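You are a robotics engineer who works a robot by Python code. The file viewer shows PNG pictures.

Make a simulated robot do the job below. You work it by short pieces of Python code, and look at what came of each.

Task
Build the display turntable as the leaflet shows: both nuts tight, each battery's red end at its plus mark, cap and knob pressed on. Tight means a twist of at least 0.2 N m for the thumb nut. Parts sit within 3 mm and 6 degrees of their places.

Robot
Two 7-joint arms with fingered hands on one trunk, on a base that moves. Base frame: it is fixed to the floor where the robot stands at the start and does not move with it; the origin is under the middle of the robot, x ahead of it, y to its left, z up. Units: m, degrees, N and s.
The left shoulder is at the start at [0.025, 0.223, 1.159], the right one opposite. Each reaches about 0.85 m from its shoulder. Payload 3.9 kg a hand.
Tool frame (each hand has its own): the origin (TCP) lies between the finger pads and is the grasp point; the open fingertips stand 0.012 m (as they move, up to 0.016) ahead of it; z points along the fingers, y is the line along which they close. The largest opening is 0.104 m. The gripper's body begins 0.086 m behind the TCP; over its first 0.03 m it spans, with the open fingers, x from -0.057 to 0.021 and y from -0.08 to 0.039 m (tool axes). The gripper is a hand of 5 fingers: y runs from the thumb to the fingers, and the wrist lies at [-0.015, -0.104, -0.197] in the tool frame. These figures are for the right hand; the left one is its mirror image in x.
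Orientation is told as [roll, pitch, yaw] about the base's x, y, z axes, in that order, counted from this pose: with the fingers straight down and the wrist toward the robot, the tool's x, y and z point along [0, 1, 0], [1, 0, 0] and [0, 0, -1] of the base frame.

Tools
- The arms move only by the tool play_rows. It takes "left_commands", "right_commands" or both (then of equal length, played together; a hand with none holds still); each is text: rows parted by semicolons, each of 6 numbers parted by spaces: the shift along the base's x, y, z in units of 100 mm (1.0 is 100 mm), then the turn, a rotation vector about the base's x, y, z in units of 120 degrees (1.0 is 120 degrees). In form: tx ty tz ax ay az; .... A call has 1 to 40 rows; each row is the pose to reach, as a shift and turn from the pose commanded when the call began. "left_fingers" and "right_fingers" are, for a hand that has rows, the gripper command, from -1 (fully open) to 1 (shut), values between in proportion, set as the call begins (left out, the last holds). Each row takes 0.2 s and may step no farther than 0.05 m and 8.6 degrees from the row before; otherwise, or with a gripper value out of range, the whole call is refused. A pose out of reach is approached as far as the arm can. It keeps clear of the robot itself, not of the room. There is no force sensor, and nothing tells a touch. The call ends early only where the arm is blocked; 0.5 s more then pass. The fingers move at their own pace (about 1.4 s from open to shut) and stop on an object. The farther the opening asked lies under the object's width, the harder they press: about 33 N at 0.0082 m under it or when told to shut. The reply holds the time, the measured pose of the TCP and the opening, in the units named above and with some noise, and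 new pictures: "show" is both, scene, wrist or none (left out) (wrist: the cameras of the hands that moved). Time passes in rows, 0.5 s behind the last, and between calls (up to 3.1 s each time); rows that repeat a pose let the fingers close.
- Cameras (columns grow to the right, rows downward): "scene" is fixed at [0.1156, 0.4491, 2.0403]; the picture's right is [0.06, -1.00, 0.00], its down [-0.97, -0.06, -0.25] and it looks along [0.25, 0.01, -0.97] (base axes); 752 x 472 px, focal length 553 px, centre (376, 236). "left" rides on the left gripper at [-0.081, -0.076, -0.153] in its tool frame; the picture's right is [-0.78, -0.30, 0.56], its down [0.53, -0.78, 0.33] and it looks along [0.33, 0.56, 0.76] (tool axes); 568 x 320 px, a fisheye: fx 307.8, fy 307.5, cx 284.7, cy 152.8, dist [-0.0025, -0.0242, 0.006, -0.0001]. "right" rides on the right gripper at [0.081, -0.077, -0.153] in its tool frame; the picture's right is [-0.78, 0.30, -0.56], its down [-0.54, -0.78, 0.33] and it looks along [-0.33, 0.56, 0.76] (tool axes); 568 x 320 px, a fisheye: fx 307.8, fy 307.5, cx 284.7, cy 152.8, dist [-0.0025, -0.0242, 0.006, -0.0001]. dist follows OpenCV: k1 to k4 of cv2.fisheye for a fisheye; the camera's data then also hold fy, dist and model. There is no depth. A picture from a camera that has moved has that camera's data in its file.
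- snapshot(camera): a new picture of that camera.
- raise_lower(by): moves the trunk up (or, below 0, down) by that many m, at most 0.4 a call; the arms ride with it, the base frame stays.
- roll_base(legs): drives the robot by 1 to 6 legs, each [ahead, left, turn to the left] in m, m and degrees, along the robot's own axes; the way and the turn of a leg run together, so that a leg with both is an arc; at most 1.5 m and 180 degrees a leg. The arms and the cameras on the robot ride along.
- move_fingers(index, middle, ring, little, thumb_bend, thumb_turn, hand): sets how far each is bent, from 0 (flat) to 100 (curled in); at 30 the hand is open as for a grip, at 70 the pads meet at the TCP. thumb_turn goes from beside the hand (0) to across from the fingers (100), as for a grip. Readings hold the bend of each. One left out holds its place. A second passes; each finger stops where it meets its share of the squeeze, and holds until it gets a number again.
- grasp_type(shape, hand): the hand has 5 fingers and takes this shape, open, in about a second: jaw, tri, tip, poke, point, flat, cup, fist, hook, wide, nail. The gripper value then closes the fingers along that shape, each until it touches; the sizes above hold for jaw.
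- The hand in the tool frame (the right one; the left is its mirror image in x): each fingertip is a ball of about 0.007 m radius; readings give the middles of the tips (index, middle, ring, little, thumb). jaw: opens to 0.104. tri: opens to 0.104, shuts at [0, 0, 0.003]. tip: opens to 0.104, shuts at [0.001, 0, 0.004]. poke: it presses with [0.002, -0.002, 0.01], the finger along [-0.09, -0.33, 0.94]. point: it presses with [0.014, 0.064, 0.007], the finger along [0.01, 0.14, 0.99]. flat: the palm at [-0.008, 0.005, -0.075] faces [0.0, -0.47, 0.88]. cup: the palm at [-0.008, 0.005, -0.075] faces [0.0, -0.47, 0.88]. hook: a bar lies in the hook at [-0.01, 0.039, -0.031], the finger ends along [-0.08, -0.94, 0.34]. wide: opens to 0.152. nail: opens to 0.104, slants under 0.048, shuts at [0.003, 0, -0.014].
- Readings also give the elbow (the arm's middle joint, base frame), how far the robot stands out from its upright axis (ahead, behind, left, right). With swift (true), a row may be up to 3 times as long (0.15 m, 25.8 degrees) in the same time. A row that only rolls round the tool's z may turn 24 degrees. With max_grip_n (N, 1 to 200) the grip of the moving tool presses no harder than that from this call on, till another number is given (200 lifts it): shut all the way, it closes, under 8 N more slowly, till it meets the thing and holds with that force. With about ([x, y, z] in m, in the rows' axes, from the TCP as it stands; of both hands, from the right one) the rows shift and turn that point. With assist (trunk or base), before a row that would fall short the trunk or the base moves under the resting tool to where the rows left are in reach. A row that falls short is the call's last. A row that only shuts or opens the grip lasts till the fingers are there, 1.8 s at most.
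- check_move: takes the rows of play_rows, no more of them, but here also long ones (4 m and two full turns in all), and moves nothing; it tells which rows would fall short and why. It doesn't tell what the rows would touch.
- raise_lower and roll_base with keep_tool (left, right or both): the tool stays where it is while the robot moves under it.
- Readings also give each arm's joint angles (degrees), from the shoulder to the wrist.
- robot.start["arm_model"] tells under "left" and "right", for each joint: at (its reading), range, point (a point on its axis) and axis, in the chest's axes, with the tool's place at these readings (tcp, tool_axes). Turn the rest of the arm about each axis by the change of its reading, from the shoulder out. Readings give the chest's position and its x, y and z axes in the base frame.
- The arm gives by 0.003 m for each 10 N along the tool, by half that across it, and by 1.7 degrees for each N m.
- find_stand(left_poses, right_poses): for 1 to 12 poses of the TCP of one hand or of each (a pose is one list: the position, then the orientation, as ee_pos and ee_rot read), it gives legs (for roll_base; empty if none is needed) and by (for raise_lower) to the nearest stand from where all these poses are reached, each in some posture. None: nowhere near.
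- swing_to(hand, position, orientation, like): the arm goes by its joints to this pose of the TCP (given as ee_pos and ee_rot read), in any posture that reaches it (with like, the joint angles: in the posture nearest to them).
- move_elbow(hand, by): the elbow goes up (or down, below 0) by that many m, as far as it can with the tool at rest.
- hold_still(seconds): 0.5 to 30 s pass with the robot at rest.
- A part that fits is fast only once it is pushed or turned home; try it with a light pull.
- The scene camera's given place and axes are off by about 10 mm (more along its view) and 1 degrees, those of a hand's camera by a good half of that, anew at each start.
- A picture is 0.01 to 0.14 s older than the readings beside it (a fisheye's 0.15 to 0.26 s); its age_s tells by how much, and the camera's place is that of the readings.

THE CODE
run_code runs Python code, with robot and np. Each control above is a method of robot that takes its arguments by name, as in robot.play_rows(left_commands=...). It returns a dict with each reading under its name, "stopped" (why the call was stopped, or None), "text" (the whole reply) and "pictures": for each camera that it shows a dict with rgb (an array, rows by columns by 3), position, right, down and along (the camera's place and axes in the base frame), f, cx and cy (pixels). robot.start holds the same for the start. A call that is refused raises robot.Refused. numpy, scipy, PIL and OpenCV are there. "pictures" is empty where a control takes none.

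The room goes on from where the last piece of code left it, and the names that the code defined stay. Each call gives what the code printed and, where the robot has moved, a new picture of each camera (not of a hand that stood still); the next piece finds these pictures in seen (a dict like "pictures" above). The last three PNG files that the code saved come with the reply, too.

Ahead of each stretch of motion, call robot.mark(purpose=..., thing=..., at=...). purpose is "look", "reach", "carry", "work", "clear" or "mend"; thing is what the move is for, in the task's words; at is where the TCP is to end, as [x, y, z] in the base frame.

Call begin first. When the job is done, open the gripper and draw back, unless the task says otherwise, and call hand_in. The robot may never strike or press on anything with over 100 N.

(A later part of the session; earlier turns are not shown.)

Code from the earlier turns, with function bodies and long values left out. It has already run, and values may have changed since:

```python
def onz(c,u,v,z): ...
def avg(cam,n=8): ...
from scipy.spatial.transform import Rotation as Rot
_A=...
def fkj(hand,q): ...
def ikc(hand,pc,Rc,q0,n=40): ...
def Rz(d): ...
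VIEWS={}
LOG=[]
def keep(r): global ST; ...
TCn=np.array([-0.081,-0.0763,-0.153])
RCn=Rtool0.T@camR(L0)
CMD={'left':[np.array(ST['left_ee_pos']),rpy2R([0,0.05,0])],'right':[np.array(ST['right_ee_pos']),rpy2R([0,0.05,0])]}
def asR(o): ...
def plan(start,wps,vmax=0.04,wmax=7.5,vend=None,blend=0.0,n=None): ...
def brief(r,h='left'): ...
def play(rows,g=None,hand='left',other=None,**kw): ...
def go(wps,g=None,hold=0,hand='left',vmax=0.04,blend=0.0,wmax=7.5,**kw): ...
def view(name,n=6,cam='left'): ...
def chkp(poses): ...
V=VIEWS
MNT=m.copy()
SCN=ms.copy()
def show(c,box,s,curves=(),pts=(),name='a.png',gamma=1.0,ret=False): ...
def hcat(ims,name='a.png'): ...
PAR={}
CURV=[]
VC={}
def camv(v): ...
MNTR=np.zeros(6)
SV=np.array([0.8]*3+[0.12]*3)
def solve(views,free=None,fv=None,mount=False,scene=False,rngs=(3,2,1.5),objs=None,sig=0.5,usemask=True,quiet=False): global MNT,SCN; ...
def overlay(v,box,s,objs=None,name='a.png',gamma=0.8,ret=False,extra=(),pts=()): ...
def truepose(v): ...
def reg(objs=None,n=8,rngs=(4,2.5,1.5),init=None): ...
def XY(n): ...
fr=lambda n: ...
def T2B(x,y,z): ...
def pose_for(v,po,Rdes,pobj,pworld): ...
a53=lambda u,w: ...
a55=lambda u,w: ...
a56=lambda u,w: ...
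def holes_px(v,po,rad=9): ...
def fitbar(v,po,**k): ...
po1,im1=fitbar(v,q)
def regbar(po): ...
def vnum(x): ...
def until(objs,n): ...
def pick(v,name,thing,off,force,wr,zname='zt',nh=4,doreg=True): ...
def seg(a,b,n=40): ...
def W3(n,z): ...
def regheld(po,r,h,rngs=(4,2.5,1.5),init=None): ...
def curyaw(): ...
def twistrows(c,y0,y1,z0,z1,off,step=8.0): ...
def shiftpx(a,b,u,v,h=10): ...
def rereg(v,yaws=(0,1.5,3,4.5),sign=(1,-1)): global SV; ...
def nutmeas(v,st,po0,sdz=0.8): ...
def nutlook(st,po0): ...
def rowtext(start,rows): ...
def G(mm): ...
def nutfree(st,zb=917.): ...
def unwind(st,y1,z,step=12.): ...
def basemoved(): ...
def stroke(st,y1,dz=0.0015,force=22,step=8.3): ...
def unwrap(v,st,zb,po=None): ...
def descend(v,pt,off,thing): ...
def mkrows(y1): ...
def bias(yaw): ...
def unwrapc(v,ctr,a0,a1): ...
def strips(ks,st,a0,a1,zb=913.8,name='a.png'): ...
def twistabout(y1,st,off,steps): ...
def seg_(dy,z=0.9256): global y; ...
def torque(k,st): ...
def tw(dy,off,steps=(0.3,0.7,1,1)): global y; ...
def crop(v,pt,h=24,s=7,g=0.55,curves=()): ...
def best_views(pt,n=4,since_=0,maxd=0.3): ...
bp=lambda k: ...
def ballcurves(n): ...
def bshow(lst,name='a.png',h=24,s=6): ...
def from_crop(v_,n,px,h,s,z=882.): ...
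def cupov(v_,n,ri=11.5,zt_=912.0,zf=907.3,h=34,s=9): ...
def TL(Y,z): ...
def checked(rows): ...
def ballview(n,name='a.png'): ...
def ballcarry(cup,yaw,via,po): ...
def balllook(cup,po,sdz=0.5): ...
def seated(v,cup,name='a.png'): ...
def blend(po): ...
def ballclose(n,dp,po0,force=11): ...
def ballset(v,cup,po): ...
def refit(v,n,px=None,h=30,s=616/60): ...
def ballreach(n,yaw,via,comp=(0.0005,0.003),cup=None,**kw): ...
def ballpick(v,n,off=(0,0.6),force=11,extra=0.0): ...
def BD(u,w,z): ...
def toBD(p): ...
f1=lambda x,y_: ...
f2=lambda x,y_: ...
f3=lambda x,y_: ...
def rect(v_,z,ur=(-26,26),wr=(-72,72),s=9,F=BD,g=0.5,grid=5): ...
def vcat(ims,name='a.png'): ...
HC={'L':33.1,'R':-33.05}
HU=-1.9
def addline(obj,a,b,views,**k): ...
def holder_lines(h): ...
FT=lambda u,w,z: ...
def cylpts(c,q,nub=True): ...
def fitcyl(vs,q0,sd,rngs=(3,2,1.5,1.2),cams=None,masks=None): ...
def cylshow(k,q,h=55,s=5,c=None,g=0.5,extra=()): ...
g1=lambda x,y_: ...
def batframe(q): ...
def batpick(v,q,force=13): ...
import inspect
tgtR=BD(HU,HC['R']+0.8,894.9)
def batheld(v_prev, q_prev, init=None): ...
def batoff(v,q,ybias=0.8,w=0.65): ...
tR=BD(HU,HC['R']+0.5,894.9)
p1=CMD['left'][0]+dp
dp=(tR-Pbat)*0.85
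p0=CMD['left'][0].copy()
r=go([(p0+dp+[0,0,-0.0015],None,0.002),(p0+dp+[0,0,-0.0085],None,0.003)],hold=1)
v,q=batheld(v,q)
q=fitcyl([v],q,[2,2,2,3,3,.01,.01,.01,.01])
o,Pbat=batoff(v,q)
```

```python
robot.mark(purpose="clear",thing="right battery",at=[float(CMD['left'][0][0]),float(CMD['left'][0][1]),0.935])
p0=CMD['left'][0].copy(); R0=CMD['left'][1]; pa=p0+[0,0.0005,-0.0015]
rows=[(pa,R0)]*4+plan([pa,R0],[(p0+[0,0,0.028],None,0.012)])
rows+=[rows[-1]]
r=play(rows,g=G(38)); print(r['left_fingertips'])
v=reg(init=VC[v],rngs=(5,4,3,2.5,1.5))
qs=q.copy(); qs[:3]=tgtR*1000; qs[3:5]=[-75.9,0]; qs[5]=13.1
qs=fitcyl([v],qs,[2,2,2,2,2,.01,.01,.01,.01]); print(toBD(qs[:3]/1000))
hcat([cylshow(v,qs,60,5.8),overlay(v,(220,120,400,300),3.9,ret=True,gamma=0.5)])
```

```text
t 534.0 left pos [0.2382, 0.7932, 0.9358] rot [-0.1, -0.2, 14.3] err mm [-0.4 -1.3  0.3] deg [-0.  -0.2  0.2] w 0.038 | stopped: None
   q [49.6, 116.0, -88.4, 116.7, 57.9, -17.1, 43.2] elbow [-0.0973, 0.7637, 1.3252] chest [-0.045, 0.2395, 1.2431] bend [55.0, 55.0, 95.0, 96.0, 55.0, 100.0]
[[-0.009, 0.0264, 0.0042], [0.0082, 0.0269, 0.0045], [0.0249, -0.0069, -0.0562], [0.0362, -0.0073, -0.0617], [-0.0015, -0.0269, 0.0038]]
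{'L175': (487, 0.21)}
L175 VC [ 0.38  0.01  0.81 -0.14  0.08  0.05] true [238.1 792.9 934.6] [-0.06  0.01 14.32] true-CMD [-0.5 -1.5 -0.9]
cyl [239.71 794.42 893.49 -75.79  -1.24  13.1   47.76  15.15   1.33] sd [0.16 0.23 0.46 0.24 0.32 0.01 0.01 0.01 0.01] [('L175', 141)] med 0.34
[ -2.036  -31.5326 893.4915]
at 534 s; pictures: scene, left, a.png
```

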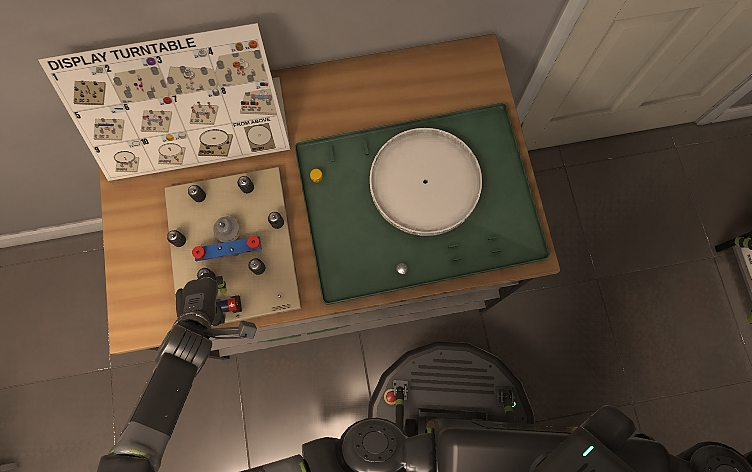

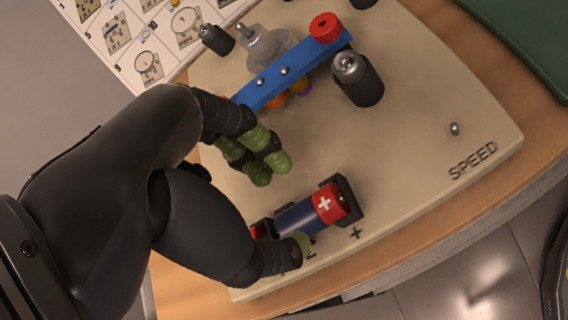

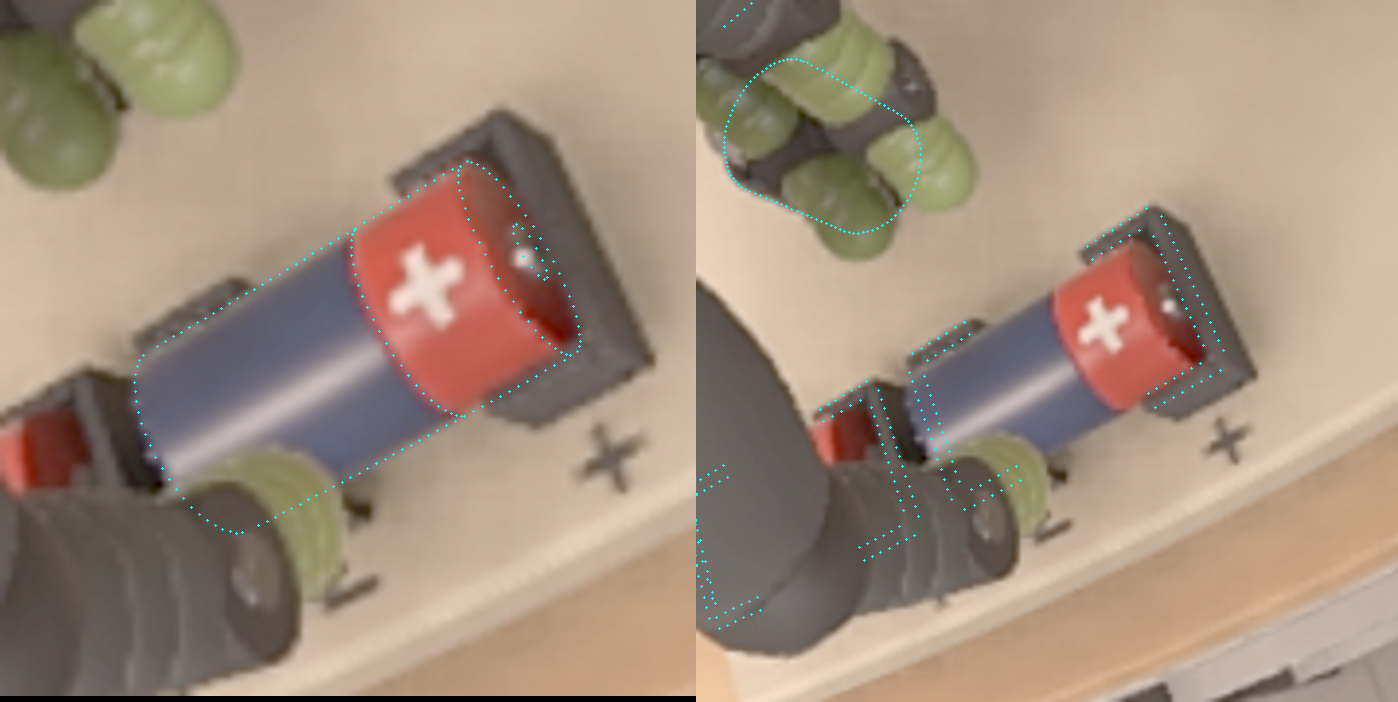

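```python
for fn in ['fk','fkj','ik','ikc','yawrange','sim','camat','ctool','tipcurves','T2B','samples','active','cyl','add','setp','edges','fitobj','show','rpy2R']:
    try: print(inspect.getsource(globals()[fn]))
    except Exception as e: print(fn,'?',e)
print(MNT,MNTR,SCN,SV,TCn,RCn)
print({k:round(PAR[k],2) for k in PAR if 'plat' in k or 'knob' in k or 'shaft' in k or 'hub' in k or 'cap' in k})
print([(c['obj'],{k:c[k] for k in c if k not in('obj',)}) for c in CURV if c['obj'] in ('platter','plat','knob','shaft')])
print([k for k in V if k[0]!='L'])
```

```text
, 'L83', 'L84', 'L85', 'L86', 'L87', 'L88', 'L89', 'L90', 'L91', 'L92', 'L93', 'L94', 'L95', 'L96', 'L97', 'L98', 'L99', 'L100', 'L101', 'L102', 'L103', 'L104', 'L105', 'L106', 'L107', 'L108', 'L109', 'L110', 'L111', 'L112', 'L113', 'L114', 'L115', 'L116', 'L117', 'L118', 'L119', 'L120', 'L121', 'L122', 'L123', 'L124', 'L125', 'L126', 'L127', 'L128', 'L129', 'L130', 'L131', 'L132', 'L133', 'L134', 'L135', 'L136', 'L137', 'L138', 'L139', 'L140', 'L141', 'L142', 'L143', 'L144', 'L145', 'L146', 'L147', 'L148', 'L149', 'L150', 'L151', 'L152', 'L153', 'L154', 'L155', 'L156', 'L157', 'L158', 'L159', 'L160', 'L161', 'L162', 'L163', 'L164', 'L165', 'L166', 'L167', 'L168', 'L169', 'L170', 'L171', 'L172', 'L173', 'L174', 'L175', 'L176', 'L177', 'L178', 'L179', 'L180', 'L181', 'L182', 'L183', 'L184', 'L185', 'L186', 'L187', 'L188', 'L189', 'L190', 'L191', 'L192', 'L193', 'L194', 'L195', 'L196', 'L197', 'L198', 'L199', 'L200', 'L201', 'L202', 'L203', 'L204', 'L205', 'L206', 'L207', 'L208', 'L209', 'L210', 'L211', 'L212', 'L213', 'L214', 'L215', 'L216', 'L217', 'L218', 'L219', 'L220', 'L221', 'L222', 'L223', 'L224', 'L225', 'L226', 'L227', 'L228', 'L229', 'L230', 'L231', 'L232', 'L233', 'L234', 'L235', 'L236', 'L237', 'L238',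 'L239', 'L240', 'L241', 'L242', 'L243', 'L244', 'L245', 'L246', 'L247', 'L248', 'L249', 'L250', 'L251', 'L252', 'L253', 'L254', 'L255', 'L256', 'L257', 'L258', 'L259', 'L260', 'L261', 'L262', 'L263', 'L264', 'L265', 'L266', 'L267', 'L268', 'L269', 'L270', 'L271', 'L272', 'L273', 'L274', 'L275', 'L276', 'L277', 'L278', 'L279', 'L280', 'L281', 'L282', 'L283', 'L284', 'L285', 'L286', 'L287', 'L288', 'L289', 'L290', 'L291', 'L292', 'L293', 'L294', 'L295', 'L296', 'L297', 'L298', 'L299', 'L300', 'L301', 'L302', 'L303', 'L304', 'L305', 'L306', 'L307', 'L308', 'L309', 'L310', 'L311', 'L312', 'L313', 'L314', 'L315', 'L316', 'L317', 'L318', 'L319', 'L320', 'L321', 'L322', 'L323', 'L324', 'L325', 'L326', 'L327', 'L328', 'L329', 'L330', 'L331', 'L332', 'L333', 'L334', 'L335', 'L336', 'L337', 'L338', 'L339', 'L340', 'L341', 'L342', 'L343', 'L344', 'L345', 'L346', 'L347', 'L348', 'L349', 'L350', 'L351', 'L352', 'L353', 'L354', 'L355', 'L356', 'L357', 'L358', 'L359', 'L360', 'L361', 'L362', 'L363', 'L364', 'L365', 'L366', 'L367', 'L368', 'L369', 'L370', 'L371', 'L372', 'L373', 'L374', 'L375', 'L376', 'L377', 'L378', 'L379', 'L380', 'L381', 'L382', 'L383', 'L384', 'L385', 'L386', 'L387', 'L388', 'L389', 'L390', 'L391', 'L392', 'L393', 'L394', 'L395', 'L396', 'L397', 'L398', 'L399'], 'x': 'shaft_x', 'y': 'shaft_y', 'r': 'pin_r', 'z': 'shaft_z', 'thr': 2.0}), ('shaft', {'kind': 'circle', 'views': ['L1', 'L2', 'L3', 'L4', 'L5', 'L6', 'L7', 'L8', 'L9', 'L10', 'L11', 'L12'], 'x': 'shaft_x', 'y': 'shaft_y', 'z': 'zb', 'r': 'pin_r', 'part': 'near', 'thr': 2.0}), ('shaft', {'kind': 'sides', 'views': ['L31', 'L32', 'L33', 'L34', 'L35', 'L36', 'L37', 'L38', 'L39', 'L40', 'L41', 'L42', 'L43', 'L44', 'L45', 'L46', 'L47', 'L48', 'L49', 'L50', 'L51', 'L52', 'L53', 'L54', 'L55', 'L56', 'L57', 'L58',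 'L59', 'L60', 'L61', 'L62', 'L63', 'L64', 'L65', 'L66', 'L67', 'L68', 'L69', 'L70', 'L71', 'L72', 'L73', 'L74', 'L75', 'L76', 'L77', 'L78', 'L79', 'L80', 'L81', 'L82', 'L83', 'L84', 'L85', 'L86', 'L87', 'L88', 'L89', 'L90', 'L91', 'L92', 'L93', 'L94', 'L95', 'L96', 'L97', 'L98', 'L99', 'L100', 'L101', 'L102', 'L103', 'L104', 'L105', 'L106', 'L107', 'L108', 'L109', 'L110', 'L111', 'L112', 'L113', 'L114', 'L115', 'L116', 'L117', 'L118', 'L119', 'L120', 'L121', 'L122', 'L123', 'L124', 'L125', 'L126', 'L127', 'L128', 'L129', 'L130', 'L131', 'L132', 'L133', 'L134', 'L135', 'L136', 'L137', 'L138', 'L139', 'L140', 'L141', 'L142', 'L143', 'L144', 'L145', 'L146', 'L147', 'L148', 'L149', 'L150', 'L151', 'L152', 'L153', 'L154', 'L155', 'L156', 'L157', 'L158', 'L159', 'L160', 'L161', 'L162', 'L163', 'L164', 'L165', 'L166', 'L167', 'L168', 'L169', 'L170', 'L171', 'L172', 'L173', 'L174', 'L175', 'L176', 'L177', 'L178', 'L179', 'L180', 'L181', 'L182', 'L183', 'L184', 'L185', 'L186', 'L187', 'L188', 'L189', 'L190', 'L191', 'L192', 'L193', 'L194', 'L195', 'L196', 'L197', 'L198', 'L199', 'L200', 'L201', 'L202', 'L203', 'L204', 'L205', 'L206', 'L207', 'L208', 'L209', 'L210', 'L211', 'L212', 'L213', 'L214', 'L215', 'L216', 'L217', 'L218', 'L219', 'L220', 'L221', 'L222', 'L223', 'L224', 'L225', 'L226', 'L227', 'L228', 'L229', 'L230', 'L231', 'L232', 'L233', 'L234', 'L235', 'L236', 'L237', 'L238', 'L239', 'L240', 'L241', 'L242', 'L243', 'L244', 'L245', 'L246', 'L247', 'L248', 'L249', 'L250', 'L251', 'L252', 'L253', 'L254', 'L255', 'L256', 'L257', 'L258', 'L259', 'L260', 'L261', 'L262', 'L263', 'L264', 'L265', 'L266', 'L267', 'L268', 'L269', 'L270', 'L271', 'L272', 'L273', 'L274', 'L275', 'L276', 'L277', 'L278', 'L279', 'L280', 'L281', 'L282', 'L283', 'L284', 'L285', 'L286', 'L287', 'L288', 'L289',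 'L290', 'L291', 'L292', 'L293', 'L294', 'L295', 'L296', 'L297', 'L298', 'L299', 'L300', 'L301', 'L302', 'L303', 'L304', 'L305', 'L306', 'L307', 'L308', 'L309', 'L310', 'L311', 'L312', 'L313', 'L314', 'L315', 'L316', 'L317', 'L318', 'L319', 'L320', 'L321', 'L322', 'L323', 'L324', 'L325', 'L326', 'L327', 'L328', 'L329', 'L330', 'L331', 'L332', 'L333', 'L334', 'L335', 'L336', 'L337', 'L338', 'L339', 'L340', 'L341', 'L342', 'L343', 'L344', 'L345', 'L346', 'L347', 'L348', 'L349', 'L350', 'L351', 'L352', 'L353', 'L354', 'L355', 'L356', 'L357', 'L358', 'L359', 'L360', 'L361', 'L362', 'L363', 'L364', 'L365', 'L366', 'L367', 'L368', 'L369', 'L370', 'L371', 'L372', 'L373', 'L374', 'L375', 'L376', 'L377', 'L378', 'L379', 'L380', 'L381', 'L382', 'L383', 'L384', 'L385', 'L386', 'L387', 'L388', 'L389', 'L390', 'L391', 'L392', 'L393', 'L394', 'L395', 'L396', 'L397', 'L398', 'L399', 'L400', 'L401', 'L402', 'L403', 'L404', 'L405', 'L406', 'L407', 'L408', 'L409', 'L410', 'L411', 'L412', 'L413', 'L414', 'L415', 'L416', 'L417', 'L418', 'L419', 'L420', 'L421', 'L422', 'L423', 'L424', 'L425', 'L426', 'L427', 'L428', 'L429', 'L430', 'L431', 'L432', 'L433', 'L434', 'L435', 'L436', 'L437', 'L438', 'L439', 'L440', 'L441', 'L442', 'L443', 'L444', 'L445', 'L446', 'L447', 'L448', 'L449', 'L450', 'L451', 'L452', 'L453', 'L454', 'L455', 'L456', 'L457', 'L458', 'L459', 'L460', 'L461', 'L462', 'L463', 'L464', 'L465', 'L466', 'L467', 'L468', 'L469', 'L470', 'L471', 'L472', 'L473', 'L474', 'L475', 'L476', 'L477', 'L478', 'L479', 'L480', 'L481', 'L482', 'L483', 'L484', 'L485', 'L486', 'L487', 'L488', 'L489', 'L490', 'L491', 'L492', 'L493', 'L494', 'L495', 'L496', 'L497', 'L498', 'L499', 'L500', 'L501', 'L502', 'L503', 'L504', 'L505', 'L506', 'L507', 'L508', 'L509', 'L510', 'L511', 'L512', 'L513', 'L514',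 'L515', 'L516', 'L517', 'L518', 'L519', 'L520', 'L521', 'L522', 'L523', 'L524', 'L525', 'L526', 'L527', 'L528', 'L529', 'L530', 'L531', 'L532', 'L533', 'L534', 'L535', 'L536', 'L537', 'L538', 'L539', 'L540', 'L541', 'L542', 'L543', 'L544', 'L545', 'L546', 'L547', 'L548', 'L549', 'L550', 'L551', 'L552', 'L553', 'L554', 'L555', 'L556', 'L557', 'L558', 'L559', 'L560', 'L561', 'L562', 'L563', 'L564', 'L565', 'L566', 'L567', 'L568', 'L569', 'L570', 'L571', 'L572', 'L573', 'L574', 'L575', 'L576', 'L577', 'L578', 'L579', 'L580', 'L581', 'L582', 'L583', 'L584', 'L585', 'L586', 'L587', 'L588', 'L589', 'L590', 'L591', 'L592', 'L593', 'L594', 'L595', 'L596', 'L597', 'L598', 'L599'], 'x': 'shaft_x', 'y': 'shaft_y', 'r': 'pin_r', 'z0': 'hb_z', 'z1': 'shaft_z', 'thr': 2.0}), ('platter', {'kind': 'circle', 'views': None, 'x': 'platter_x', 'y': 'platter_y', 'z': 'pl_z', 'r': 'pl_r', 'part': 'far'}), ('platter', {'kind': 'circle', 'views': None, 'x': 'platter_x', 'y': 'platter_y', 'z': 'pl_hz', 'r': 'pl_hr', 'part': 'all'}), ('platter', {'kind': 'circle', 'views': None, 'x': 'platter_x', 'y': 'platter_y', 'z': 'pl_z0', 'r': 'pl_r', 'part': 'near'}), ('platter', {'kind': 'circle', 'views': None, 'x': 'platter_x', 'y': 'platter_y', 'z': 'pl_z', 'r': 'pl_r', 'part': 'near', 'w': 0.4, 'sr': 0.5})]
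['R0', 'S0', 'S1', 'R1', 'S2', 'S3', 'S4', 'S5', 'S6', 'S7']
at 534 s; pictures: none, as the robot has not moved
```

```python
def chestof(stand,z=1.243):
    x,y,h=stand; Rb=Rz(h); return np.array([x,y,0])+Rb@np.array([-0.0285,0.0015,z]),Rb
def follow(hand,q,poses,stand,z=1.243,n=12):
    cp,Rb=chestof(stand,z); out=[]; p0,R0,_,_=fkj(hand,np.array(q,float)); cur=(p0,R0)
    for p,R in poses:
        pc=Rb.T@(np.array(p)-cp); Rc=Rb.T@asR(R); rv=Rot.from_matrix(Rc@cur[1].T).as_rotvec(); worst=0
        for s in np.linspace(0,1,n+1)[1:]:
            q,e=ikc(hand,cur[0]+s*(pc-cur[0]),Rot.from_rotvec(rv*s).as_matrix()@cur[1],q); worst=max(worst,e)
        cur=(pc,Rc); out.append((q.round(0),round(e,1),round(worst,1),(cp+Rb@fkj(hand,q)[3][3]).round(2)))
    return out
def grips(c,phi,z,r=0.1231):
    d=np.array([np.cos(np.radians(phi)),np.sin(np.radians(phi)),0]); c=np.array([c[0],c[1],z])
    return (c+r*d,phi-180),(c-r*d,phi)
PC=XY('platter'); SH=XY('shaft'); print(PC,SH)
ql=ST['left_joint angles']; qr=ST['right_joint angles']
for phi in (90,103.6,115):
    L_,R_=grips(PC,phi,0.881); L2,R2=grips(PC,phi,1.0)
    print('phi',phi)
    for o in follow('left',ql,[L2,L_],(-0.0165,0.238,0)): print('  L',o)
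    for o in follow('right',qr,[R2,R_],(-0.0165,0.238,0)): print('  R',o)
def fs(phi1,phi2):
    a=[grips(PC,phi1,0.881),grips(PC,phi1,0.98),grips(SH,phi2,0.98),grips(SH,phi2,0.945)]
    f=lambda t:[*map(float,t[0]),0.,0.,float((t[1]+180)%360-180)]
    r=robot.find_stand(left_poses=[f(x[0]) for x in a],right_poses=[f(x[1]) for x in a]); print(phi1,phi2,r['text'] if r else r)
fs(103.6,103.6); fs(90,120)
```

```text
[0.5476 0.3847] [0.4041 0.8117]
phi 90
  L (array([ 72.,  35., -55.,  49., 100., -91., -79.]), np.float64(0.0), np.float64(0.0), array([0.26, 0.63, 1.17]))
  L (array([ 64.,  29., -57.,  37.,  99., -83., -92.]), np.float64(0.0), np.float64(0.0), array([0.26, 0.61, 1.13]))
  R (array([ 107.,    5., -145.,   62., -162.,  -41.,  -97.]), np.float64(58.1), np.float64(215.7), array([ 0.31, -0.  ,  1.33]))
  R (array([  93.,    3., -145.,   54., -162.,  -37., -106.]), np.float64(53.6), np.float64(57.7), array([0.32, 0.01, 1.24]))
phi 103.6
  L (array([ 63.,  45., -51.,  71.,  97., -82., -58.]), np.float64(0.0), np.float64(0.0), array([0.22, 0.68, 1.15]))
  L (array([ 54.,  41., -53.,  62.,  96., -72., -69.]), np.float64(0.0), np.float64(0.0), array([0.21, 0.66, 1.1 ]))
  R (array([ 100.,    1., -145.,   42., -162.,  -60., -105.]), np.float64(78.0), np.float64(151.7), array([0.32, 0.02, 1.28]))
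  R (array([  87.,    0., -145.,   38., -162.,  -53., -114.]), np.float64(81.8), np.float64(81.8), array([0.32, 0.03, 1.21]))
phi 115
  L (array([ 58.,  51., -50.,  85.,  93., -74., -41.]), np.float64(0.0), np.float64(0.0), array([0.19, 0.7 , 1.14]))
  L (array([ 48.,  47., -52.,  77.,  91., -63., -51.]), np.float64(0.0), np.float64(0.0), array([0.18, 0.69, 1.1 ]))
  R (array([  99.,   -1., -145.,   38., -162.,  -68., -112.]), np.float64(101.2), np.float64(144.6), array([0.32, 0.03, 1.28]))
  R (array([  88.,   -0., -145.,   38., -162.,  -57., -121.]), np.float64(111.8), np.float64(111.8), array([0.32, 0.03, 1.21]))
103.6 103.6 legs: [[0.0, 0.225, 0.0], [0.0, 0.0, 15.0]]
by: -0.2
90 120 legs: [[0.0, 0.225, 0.0], [0.0, 0.0, 15.0]]
by: -0.3
at 534 s; pictures: scene
```

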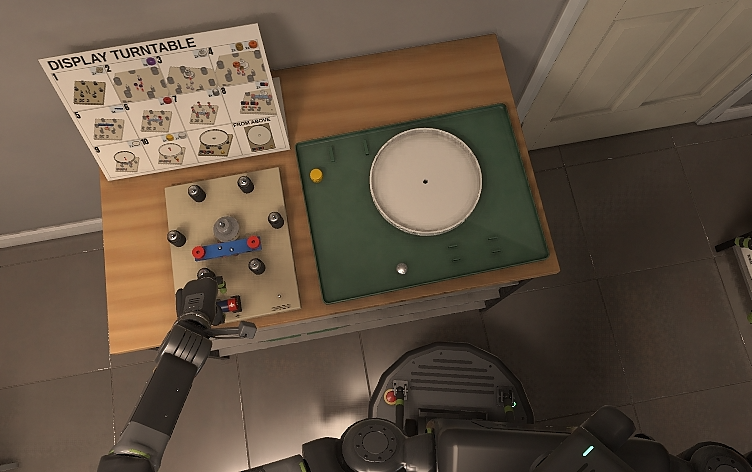

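```python
rng_=np.random.default_rng(0)
def sols(hand,p,R,stand,z=1.243,n=25):
    cp,Rb=chestof(stand,z); pc=Rb.T@(np.array(p)-cp); Rc=Rb.T@asR(R); rg=_A[hand][5]; out=[]
    for i in range(n):
        q,e=ikc(hand,pc,Rc,rng_.uniform(rg[:,0]*.8,rg[:,1]*.8),120)
        if e<1:
            mg=np.min(np.minimum(q-rg[:,0],rg[:,1]-q)); el=cp+Rb@fkj(hand,q)[3][3]
            if all(np.abs(q-o[0]).max()>35 for o in out): out.append((q.round(0),round(mg),el.round(2)))
    return out
st0=(-0.0165,0.238,0)
for phi in (90,103.6):
    L_,R_=grips(PC,phi,0.881); print(phi)
    for o in sols('right',*R_,st0): print('  R',o)
st1=(-0.0165,0.238,13.6)
L_,R_=grips(PC,103.6,0.881)
for z in (1.243,1.16):
    print('turned',z)
    for o in sols('right',*R_,st1,z): print('  R',o)
    for o in sols('left',*L_,st1,z): print('  L',o)
def chk2(lp,rp):
    a={}
    if lp: a['left_commands']=rowtext(CMD['left'],[(np.array(p,float),asR(o)) for p,o in lp])
    if rp: a['right_commands']=rowtext(CMD['right'],[(np.array(p,float),asR(o)) for p,o in rp])
    return robot.check_move(**a)['text']
L2,R2=grips(PC,103.6,1.0)
print(chk2([L2,L_],[R2,R_]))
```

```text
90
  R (array([ 55., -18.,  10.,  38.,  18., -88., -82.]), 5, array([0.26, 0.11, 1.08]))
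  R (array([ 65.,   2., -60.,  38., -94.,  69., 113.]), 25, array([0.3 , 0.02, 1.11]))
  R (array([ 62.,   0., -49.,  38.,  76., -73., -68.]), 23, array([0.29, 0.03, 1.1 ]))
  R (array([  77.,    4., -101.,   38.,  128.,  -56.,  -72.]), 27, array([0.31, 0.01, 1.17]))
  R (array([  87.,   -0., -134.,   38.,  -12.,   49.,   96.]), 13, array([0.32, 0.03, 1.21]))
  R (array([ 77.,   5., -99.,  38., -54.,  56., 109.]), 28, array([0.31, 0.01, 1.16]))
103.6
turned 1.243
  R (array([ 69.,  17., -71.,  37., 105., -71., -80.]), 35, array([0.36, 0.02, 1.13]))
  R (array([ 68., -17.,  70.,  37., 148.,  94.,  70.]), 6, array([0.32, 0.17, 1.13]))
  R (array([ 56.,   3., -10.,  38.,  46., -91., -85.]), 24, array([0.33, 0.08, 1.08]))
  R (array([ 66.,  15., -62.,  38., -84.,  74., 101.]), 36, array([0.35, 0.02, 1.12]))
  R (array([ 87., -13., 137.,  37.,  88.,  76.,  61.]), 10, array([0.34, 0.16, 1.21]))
  R (array([  86.,   13., -130.,   37.,  -16.,   58.,   86.]), 17, array([0.37, 0.04, 1.21]))
  L (array([ 72.,  19., -82.,  37., -64.,  69.,  97.]), 35, array([0.21, 0.61, 1.15]))
  L (array([ 76.,  19., -95.,  37., 128., -66., -85.]), 35, array([0.22, 0.62, 1.16]))
  L (array([ 87., -11., 135.,  37.,  89.,  77.,  59.]), 12, array([0.27, 0.48, 1.21]))
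  L (array([ 56.,  -0.,   5.,  37.,  33., -95., -90.]), 20, array([0.22, 0.52, 1.08]))
  L (array([ 68., -16.,  71.,  37., 147.,  95.,  69.]), 7, array([0.25, 0.46, 1.13]))
  L (array([  57.,    6.,  -14.,   37., -128.,   90.,   95.]), 25, array([0.21, 0.55, 1.08]))
turned 1.16
  R (array([ 72.,  20., -64.,  48., -81.,  79., 110.]), 36, array([0.36, 0.  , 1.07]))
  R (array([  86.,   22., -101.,   48.,  133.,  -66.,  -76.]), 31, array([ 0.37, -0.  ,  1.14]))
  R (array([ 99., -16., 138.,  48.,  85.,  80.,  61.]), 7, array([0.34, 0.17, 1.2 ]))
  R (array([ 72., -21.,  63.,  47., 152., 105.,  74.]), 2, array([0.31, 0.19, 1.07]))
  R (array([ 67.,  17., -49.,  48.,  85., -85., -69.]), 30, array([0.36, 0.01, 1.05]))
  R (array([  59.,   -4.,    8.,   48.,   29., -105.,  -82.]), 10, array([0.33, 0.11, 1.01]))
  R (array([  97.,   17., -131.,   48.,  -16.,   59.,   93.]), 16, array([0.37, 0.02, 1.18]))
  L (array([  65.,   17.,  -41.,   48., -101.,   89.,  108.]), 26, array([0.21, 0.61, 1.04]))
  L (array([  90.,   23., -112.,   48.,  -36.,   64.,   98.]), 35, array([0.22, 0.64, 1.16]))
  L (array([ 99., -14., 138.,  48.,  85.,  82.,  59.]), 9, array([0.27, 0.47, 1.19]))
  L (array([ 66.,  18., -44.,  48.,  82., -88., -71.]), 27, array([0.21, 0.61, 1.04]))
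  L (array([  89.,  -20.,  108.,   48.,  -69.,  -93., -119.]), 3, array([0.27, 0.44, 1.15]))
right hand would fall short: row 1, 2 (row 1: joint 7 at its end (1 is at the shoulder); short by 0.26 m and 54.0 degrees; the last pose is in reach with the trunk moved by -0.2 m; with assist the robot looks for a place from which the rows are in reach)
left fingertips at the last pose, as now bent (base frame): [[0.516, 0.476, 0.878], [0.533, 0.479, 0.878], [0.541, 0.516, 0.938], [0.552, 0.519, 0.944], [0.511, 0.529, 0.879]]
right fingertips at the last pose, as now bent (base frame): [[0.557, 0.319, 0.879], [0.573, 0.324, 0.878], [0.59, 0.328, 0.882], [0.605, 0.33, 0.901], [0.59, 0.207, 0.88]]
at 534 s; pictures: scene
```

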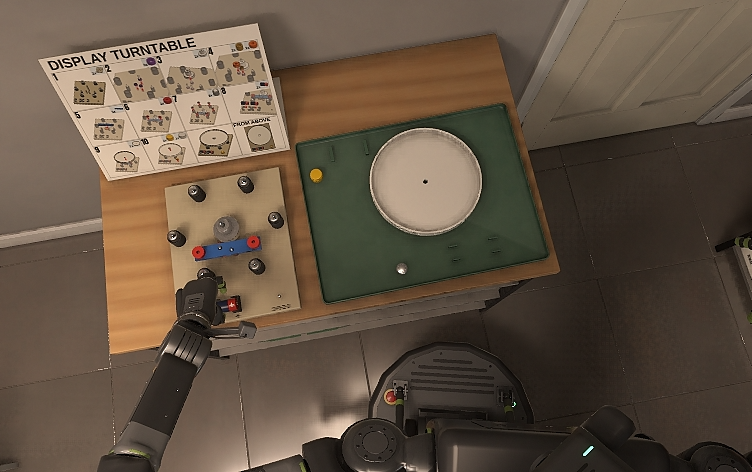

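```python
cp0,Rb0=chestof(st0)
for phi in (90,):
  for zz in (1.0,1.06):
    L2,R2=grips(PC,phi,zz); pc=R2[0]-cp0
    for seed in ([62,10,-49,45,85,-80,-68],[65,10,-60,45,-94,75,113]):
        q1,e=ikc('right',pc,asR(R2[1]),seed,100); print(zz,q1.round(0),round(e,1))
        q0=np.array(ST['right_joint angles'])
        for s in np.linspace(0,1,7):
            p,R,_,P=fkj('right',q0+s*(q1-q0)); print('    ',(p+cp0).round(2),'z axis',R[:,2].round(2),'y',R[:,1].round(2),'cam',(p+cp0+R@[.081,-.077,-.153]).round(2),'elbow',(P[3]+cp0).round(2))
```

```text
1.0 [ 71.   5. -54.  50.  83. -80. -55.] 0.0
     [ 0.29 -0.09  1.21] z axis [ 0.01  0.   -1.  ] y [1.   0.   0.01] cam [ 0.21 -0.01  1.37] elbow [ 0.03 -0.31  1.25]
     [0.32 0.07 1.3 ] z axis [-0.25  0.8  -0.55] y [ 0.97  0.25 -0.07] cam [ 0.27 -0.03  1.46] elbow [ 0.1  -0.3   1.22]
     [0.39 0.09 1.47] z axis [-0.33  0.83  0.46] y [ 0.87  0.46 -0.2 ] cam [ 0.4  -0.1   1.48] elbow [ 0.17 -0.26  1.2 ]
     [0.56 0.02 1.5 ] z axis [0.22 0.18 0.96] y [ 0.65  0.71 -0.29] cam [ 0.53 -0.12  1.38] elbow [ 0.22 -0.21  1.18]
     [0.72 0.02 1.34] z axis [ 0.88 -0.27  0.4 ] y [ 0.38  0.9  -0.21] cam [ 0.58 -0.04  1.22] elbow [ 0.27 -0.15  1.16]
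     [0.71 0.13 1.11] z axis [ 0.79 -0.19 -0.58] y [ 0.18  0.98 -0.07] cam [0.53 0.09 1.14] elbow [ 0.3  -0.08  1.15]
     [0.55 0.26 1.  ] z axis [-0.  0. -1.] y [0. 1. 0.] cam [0.47 0.18 1.15] elbow [0.31 0.   1.15]
1.0 [ 74.   7. -61.  50. -90.  77. 125.] 0.0
     [ 0.29 -0.09  1.21] z axis [ 0.01  0.   -1.  ] y [1.   0.   0.01] cam [ 0.21 -0.01  1.37] elbow [ 0.03 -0.31  1.25]
     [ 0.37 -0.04  1.23] z axis [ 0.04  0.63 -0.78] y [ 0.84 -0.45 -0.32] cam [ 0.35 -0.05  1.41] elbow [ 0.1  -0.3   1.22]
     [0.46 0.01 1.22] z axis [ 0.29  0.88 -0.39] y [ 0.34 -0.47 -0.81] cam [ 0.47 -0.1   1.38] elbow [ 0.16 -0.26  1.2 ]
     [0.54 0.05 1.19] z axis [ 0.62  0.74 -0.26] y [-0.3  -0.09 -0.95] cam [ 0.53 -0.11  1.29] elbow [ 0.22 -0.22  1.18]
     [0.58 0.11 1.12] z axis [ 0.74  0.44 -0.51] y [-0.67  0.43 -0.61] cam [ 0.52 -0.06  1.19] elbow [ 0.27 -0.15  1.17]
     [0.58 0.18 1.05] z axis [ 0.5   0.15 -0.85] y [-0.52  0.84 -0.16] cam [0.49 0.05 1.15] elbow [ 0.3  -0.08  1.16]
     [0.55 0.26 1.  ] z axis [-0.  0. -1.] y [0. 1. 0.] cam [0.47 0.18 1.15] elbow [ 0.31 -0.01  1.16]
1.06 [ 76.   5. -53.  51.  85. -84. -51.] 0.0
     [ 0.29 -0.09  1.21] z axis [ 0.01  0.   -1.  ] y [1.   0.   0.01] cam [ 0.21 -0.01  1.37] elbow [ 0.03 -0.31  1.25]
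     [0.32 0.07 1.31] z axis [-0.24  0.81 -0.54] y [ 0.97  0.25 -0.05] cam [ 0.27 -0.03  1.47] elbow [ 0.1  -0.3   1.22]
     [0.38 0.09 1.49] z axis [-0.33  0.81  0.48] y [ 0.87  0.46 -0.17] cam [ 0.39 -0.1   1.5 ] elbow [ 0.17 -0.26  1.2 ]
     [0.55 0.01 1.53] z axis [0.21 0.14 0.97] y [ 0.65  0.72 -0.25] cam [ 0.53 -0.12  1.4 ] elbow [ 0.23 -0.21  1.19]
     [0.71 0.01 1.38] z axis [ 0.87 -0.3   0.39] y [ 0.38  0.91 -0.16] cam [ 0.58 -0.04  1.26] elbow [ 0.27 -0.15  1.18]
     [0.71 0.13 1.16] z axis [ 0.79 -0.18 -0.58] y [ 0.2   0.98 -0.03] cam [0.53 0.09 1.19] elbow [ 0.3  -0.08  1.18]
     [0.55 0.26 1.06] z axis [-0.  0. -1.] y [0. 1. 0.] cam [0.47 0.18 1.21] elbow [0.32 0.   1.18]
1.06 [ 79.   7. -60.  51. -88.  81. 129.] 0.0
     [ 0.29 -0.09  1.21] z axis [ 0.01  0.   -1.  ] y [1.   0.   0.01] cam [ 0.21 -0.01  1.37] elbow [ 0.03 -0.31  1.25]
     [ 0.37 -0.04  1.23] z axis [ 0.05  0.63 -0.78] y [ 0.84 -0.45 -0.31] cam [ 0.34 -0.05  1.42] elbow [ 0.1  -0.3   1.22]
     [0.46 0.01 1.24] z axis [ 0.3   0.87 -0.39] y [ 0.34 -0.48 -0.81] cam [ 0.46 -0.1   1.4 ] elbow [ 0.16 -0.26  1.21]
     [0.54 0.05 1.21] z axis [ 0.62  0.74 -0.26] y [-0.29 -0.09 -0.95] cam [ 0.52 -0.11  1.31] elbow [ 0.22 -0.22  1.19]
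     [0.58 0.1  1.16] z axis [ 0.75  0.44 -0.5 ] y [-0.66  0.43 -0.62] cam [ 0.52 -0.06  1.23] elbow [ 0.27 -0.15  1.19]
     [0.58 0.18 1.1 ] z axis [ 0.5   0.15 -0.85] y [-0.52  0.84 -0.16] cam [0.48 0.05 1.2 ] elbow [ 0.3  -0.08  1.19]
     [0.55 0.26 1.06] z axis [-0.  0. -1.] y [0. 1. 0.] cam [0.47 0.18 1.21] elbow [ 0.32 -0.01  1.19]
at 534 s; pictures: none, as the robot has not moved
```

```python
L_,R_=grips(PC,90,0.881); Lh,Rh=grips(PC,90,0.99)
c2=np.array([-0.0165+0.544,0.238+0.147]); c3=np.array([-0.0165+0.544,0.238+0.194])
seqs=[grips(PC,90,0.99),grips(PC,90,0.881),grips(c2,90,0.99),grips(c3,90,0.99),grips(c3,90,0.948)]
for o in follow('left',ST['left_joint angles'],[s[0] for s in seqs],st0): print('  L',o)
for o in follow('right',[74,7,-61,50,-90,77,125],[s[1] for s in seqs],st0): print('  R',o)
view('S8',4,'scene'); cs=camv('S8')
for px in [(367,137),(367,155),(331,143),(333,162),(402,268),(316,176),(426,182)]:
    print(px,(onz(cs,px,0.872)*1000).round(0))
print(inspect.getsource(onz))
im1=show(cs,(290,100,560,310),4,pts=[L_[0],R_[0]],gamma=0.7,ret=True); im1.save('a.png')
print(chkp([((0.27,0.75,0.99),10),Lh,L_]))
```

```text
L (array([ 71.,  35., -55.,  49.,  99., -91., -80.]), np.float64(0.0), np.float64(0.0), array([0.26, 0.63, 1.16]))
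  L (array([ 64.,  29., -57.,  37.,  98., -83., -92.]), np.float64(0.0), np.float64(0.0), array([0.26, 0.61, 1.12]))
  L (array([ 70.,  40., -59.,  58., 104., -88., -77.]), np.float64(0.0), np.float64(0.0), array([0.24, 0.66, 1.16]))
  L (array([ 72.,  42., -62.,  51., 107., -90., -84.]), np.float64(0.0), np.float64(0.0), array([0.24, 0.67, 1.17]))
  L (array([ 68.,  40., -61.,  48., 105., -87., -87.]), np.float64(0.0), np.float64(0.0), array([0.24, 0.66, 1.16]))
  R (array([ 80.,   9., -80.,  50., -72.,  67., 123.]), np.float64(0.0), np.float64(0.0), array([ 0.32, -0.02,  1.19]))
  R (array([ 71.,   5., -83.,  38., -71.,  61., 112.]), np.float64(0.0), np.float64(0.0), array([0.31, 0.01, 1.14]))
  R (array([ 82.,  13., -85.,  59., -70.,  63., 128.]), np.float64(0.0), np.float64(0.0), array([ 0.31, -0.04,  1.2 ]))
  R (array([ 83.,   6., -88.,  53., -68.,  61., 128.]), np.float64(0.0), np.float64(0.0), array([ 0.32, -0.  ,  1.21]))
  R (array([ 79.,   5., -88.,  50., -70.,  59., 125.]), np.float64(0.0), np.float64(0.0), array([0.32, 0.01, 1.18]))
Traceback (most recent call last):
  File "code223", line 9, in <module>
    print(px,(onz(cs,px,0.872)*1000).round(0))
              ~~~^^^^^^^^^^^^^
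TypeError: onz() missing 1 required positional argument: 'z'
at 534 s; pictures: none, as the robot has not moved
```

```python
for px in [(367,137),(367,155),(331,143),(333,162),(402,268),(316,176),(426,182)]:
    print(px,(onz(cs,*px,0.872)*1000).round(0))
im1=show(cs,(290,100,560,310),4,pts=[L_[0],R_[0]],gamma=0.7,ret=True); im1.save('a.png')
print(chkp([((0.27,0.75,0.99),10),Lh,L_]))
```

```text
(367, 137) [648. 522. 872.]
(367, 155) [603. 519. 872.]
(331, 143) [628. 604. 872.]
(333, 162) [582. 595. 872.]
(402, 268) [344. 427. 872.]
(316, 176) [546. 631. 872.]
(426, 182) [545. 382. 872.]
every row is in reach
at 534 s; pictures: scene, a.png
```

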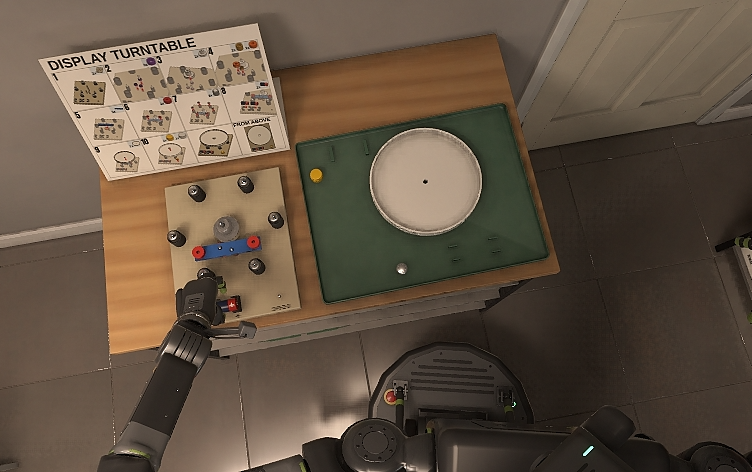

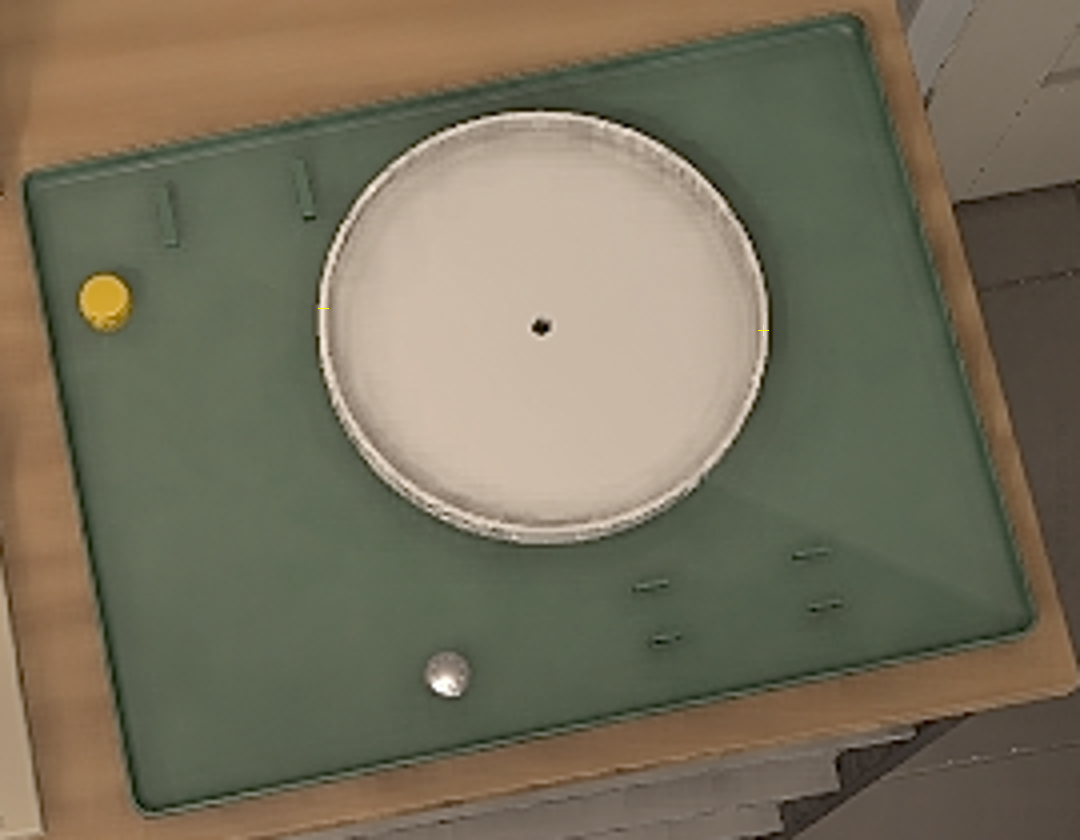

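```python
robot.mark(purpose="reach",thing="platter",at=[float(x) for x in R_[0]])
keep(robot.grasp_type(shape='tri',hand='right'))
pR=np.array([R_[0][0],R_[0][1],0.975])
r=keep(robot.swing_to(hand='right',position=[float(x) for x in pR],orientation=[0,0,90],like=[72,7,-61,48,-90,76,122]))
CMD['right']=[pR.copy(),asR(90)]
brief(r,'right'); brief(r,'left'); print(r['right_fingertips'])
```

```text
t 541.0 right pos [0.5476, 0.2615, 0.9755] rot [-0.1, 0.1, 90.3] err mm [-0.  -0.1  0.5] deg [-0.1 -0.1  0.3] w 0.1018 | stopped: None
   q [71.8, 7.9, -61.9, 50.8, -90.1, 74.8, 124.0] elbow [0.309, -0.0117, 1.1479] chest [-0.0441, 0.2415, 1.2403] bend [31.0, 30.0, 95.0, 96.0, 30.0, 97.0]
t 541.0 left pos [0.2408, 0.7953, 0.9361] rot [-0.1, -0.1, 14.3] err mm [2.2 0.8 0.6] deg [-0.1 -0.1  0.2] w 0.038 | stopped: None
   q [49.6, 116.3, -88.3, 117.0, 57.9, -17.2, 43.3] elbow [-0.1007, 0.7641, 1.3247] chest [-0.0441, 0.2415, 1.2403] bend [55.0, 55.0, 95.0, 96.0, 55.0, 100.0]
[[0.0087, 0.0574, 0.0028], [-0.0093, 0.059, 0.0041], [-0.0252, -0.0062, -0.0545], [-0.037, -0.0079, -0.0612], [-0.0002, -0.0608, 0.0019]]
at 541 s; pictures: scene, right
```

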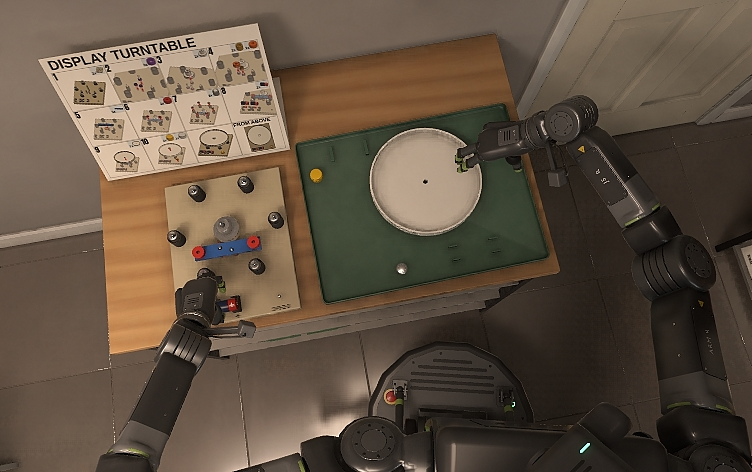

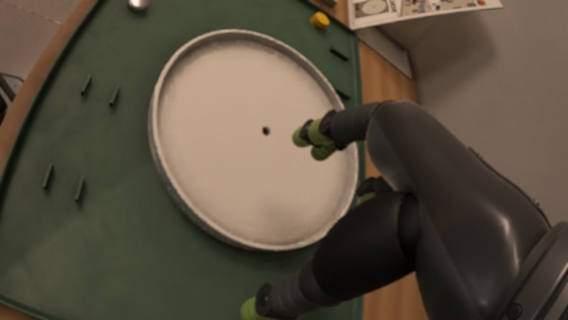

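```python
def viewR(name,n=8):
    c=avg('right',n); c['st']=LOG[-1]; c['cmd']=[CMD['right'][0].copy(),CMD['right'][1].copy()]; VIEWS[name]=c; return c
viewR('R2')
def play2(lrows,rrows,gl=None,gr=None,check=True,**kw):
    assert len(lrows)==len(rrows)
    if check:
        t=robot.check_move(left_commands=rowtext(CMD['left'],lrows),right_commands=rowtext(CMD['right'],rrows))['text'].split('\n')[0]; assert t.startswith('every row'),t
    if gr is not None: kw['right_fingers']=float(gr)
    r=play(lrows,g=gl,other=rrows,**kw); brief(r,'right'); return r
robot.mark(purpose="reach",thing="platter",at=[float(x) for x in L_[0]])
p0=CMD['left'][0]
hl=np.array([L_[0][0],L_[0][1]+0.001,0.912]); hr=np.array([R_[0][0],R_[0][1],0.912])
lr=plan(CMD['left'],[(p0+[0.012,-0.03,0.04],8),((0.36,0.65,0.985),-30),(hl+[-0.02,0.015,0.035],-82),(hl,-90,0.015)],vmax=0.042); lr+=[lr[-1]]
rr=plan(CMD['right'],[(hr,90,0.007)]); rr=[(CMD['right'][0],CMD['right'][1])]*(len(lr)-1-len(rr))+rr+[rr[-1]]
print(len(lr))
r=play2(lr,rr,G(32),G(32))
v=reg(rngs=(5,4,3,2.5,1.5)); viewR('R3')
overlay(v,(0,0,568,320),2.2,gamma=0.7)
```

```text
19
t 546.0 left pos [0.544, 0.5106, 0.9122] rot [-0.2, 0.1, -90.0] err mm [-3.6  1.8  0.2] deg [0.1 0.2 0. ] w 0.0309 | stopped: None
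   q [65.0, 33.1, -55.6, 45.4, 98.2, -85.2, -85.8] elbow [0.257, 0.6272, 1.1302] chest [-0.0403, 0.2401, 1.2396] bend [58.0, 58.0, 95.0, 96.0, 58.0, 100.0]
t 546.0 right pos [0.5464, 0.2615, 0.9101] rot [0.1, 0.1, 89.9] err mm [-1.2 -0.1 -1.9] deg [-0.1  0.1 -0.1] w 0.0314 | stopped: None
   q [67.2, 6.5, -63.3, 46.9, -91.1, 69.9, 119.5] elbow [0.3, -0.0042, 1.1173] chest [-0.0403, 0.2401, 1.2396] bend [57.0, 58.0, 95.0, 96.0, 58.0, 100.0]
{'L176': (238, 0.19)}
L176 VC [ 0.69 -1.39  0.2   0.11  0.04  0.03] true [546.3 509.9 910.8] [ -0.44   0.35 -89.95] true-CMD [-1.3  1.1 -1.2]
at 546 s; pictures: scene, right, left, a.png
```

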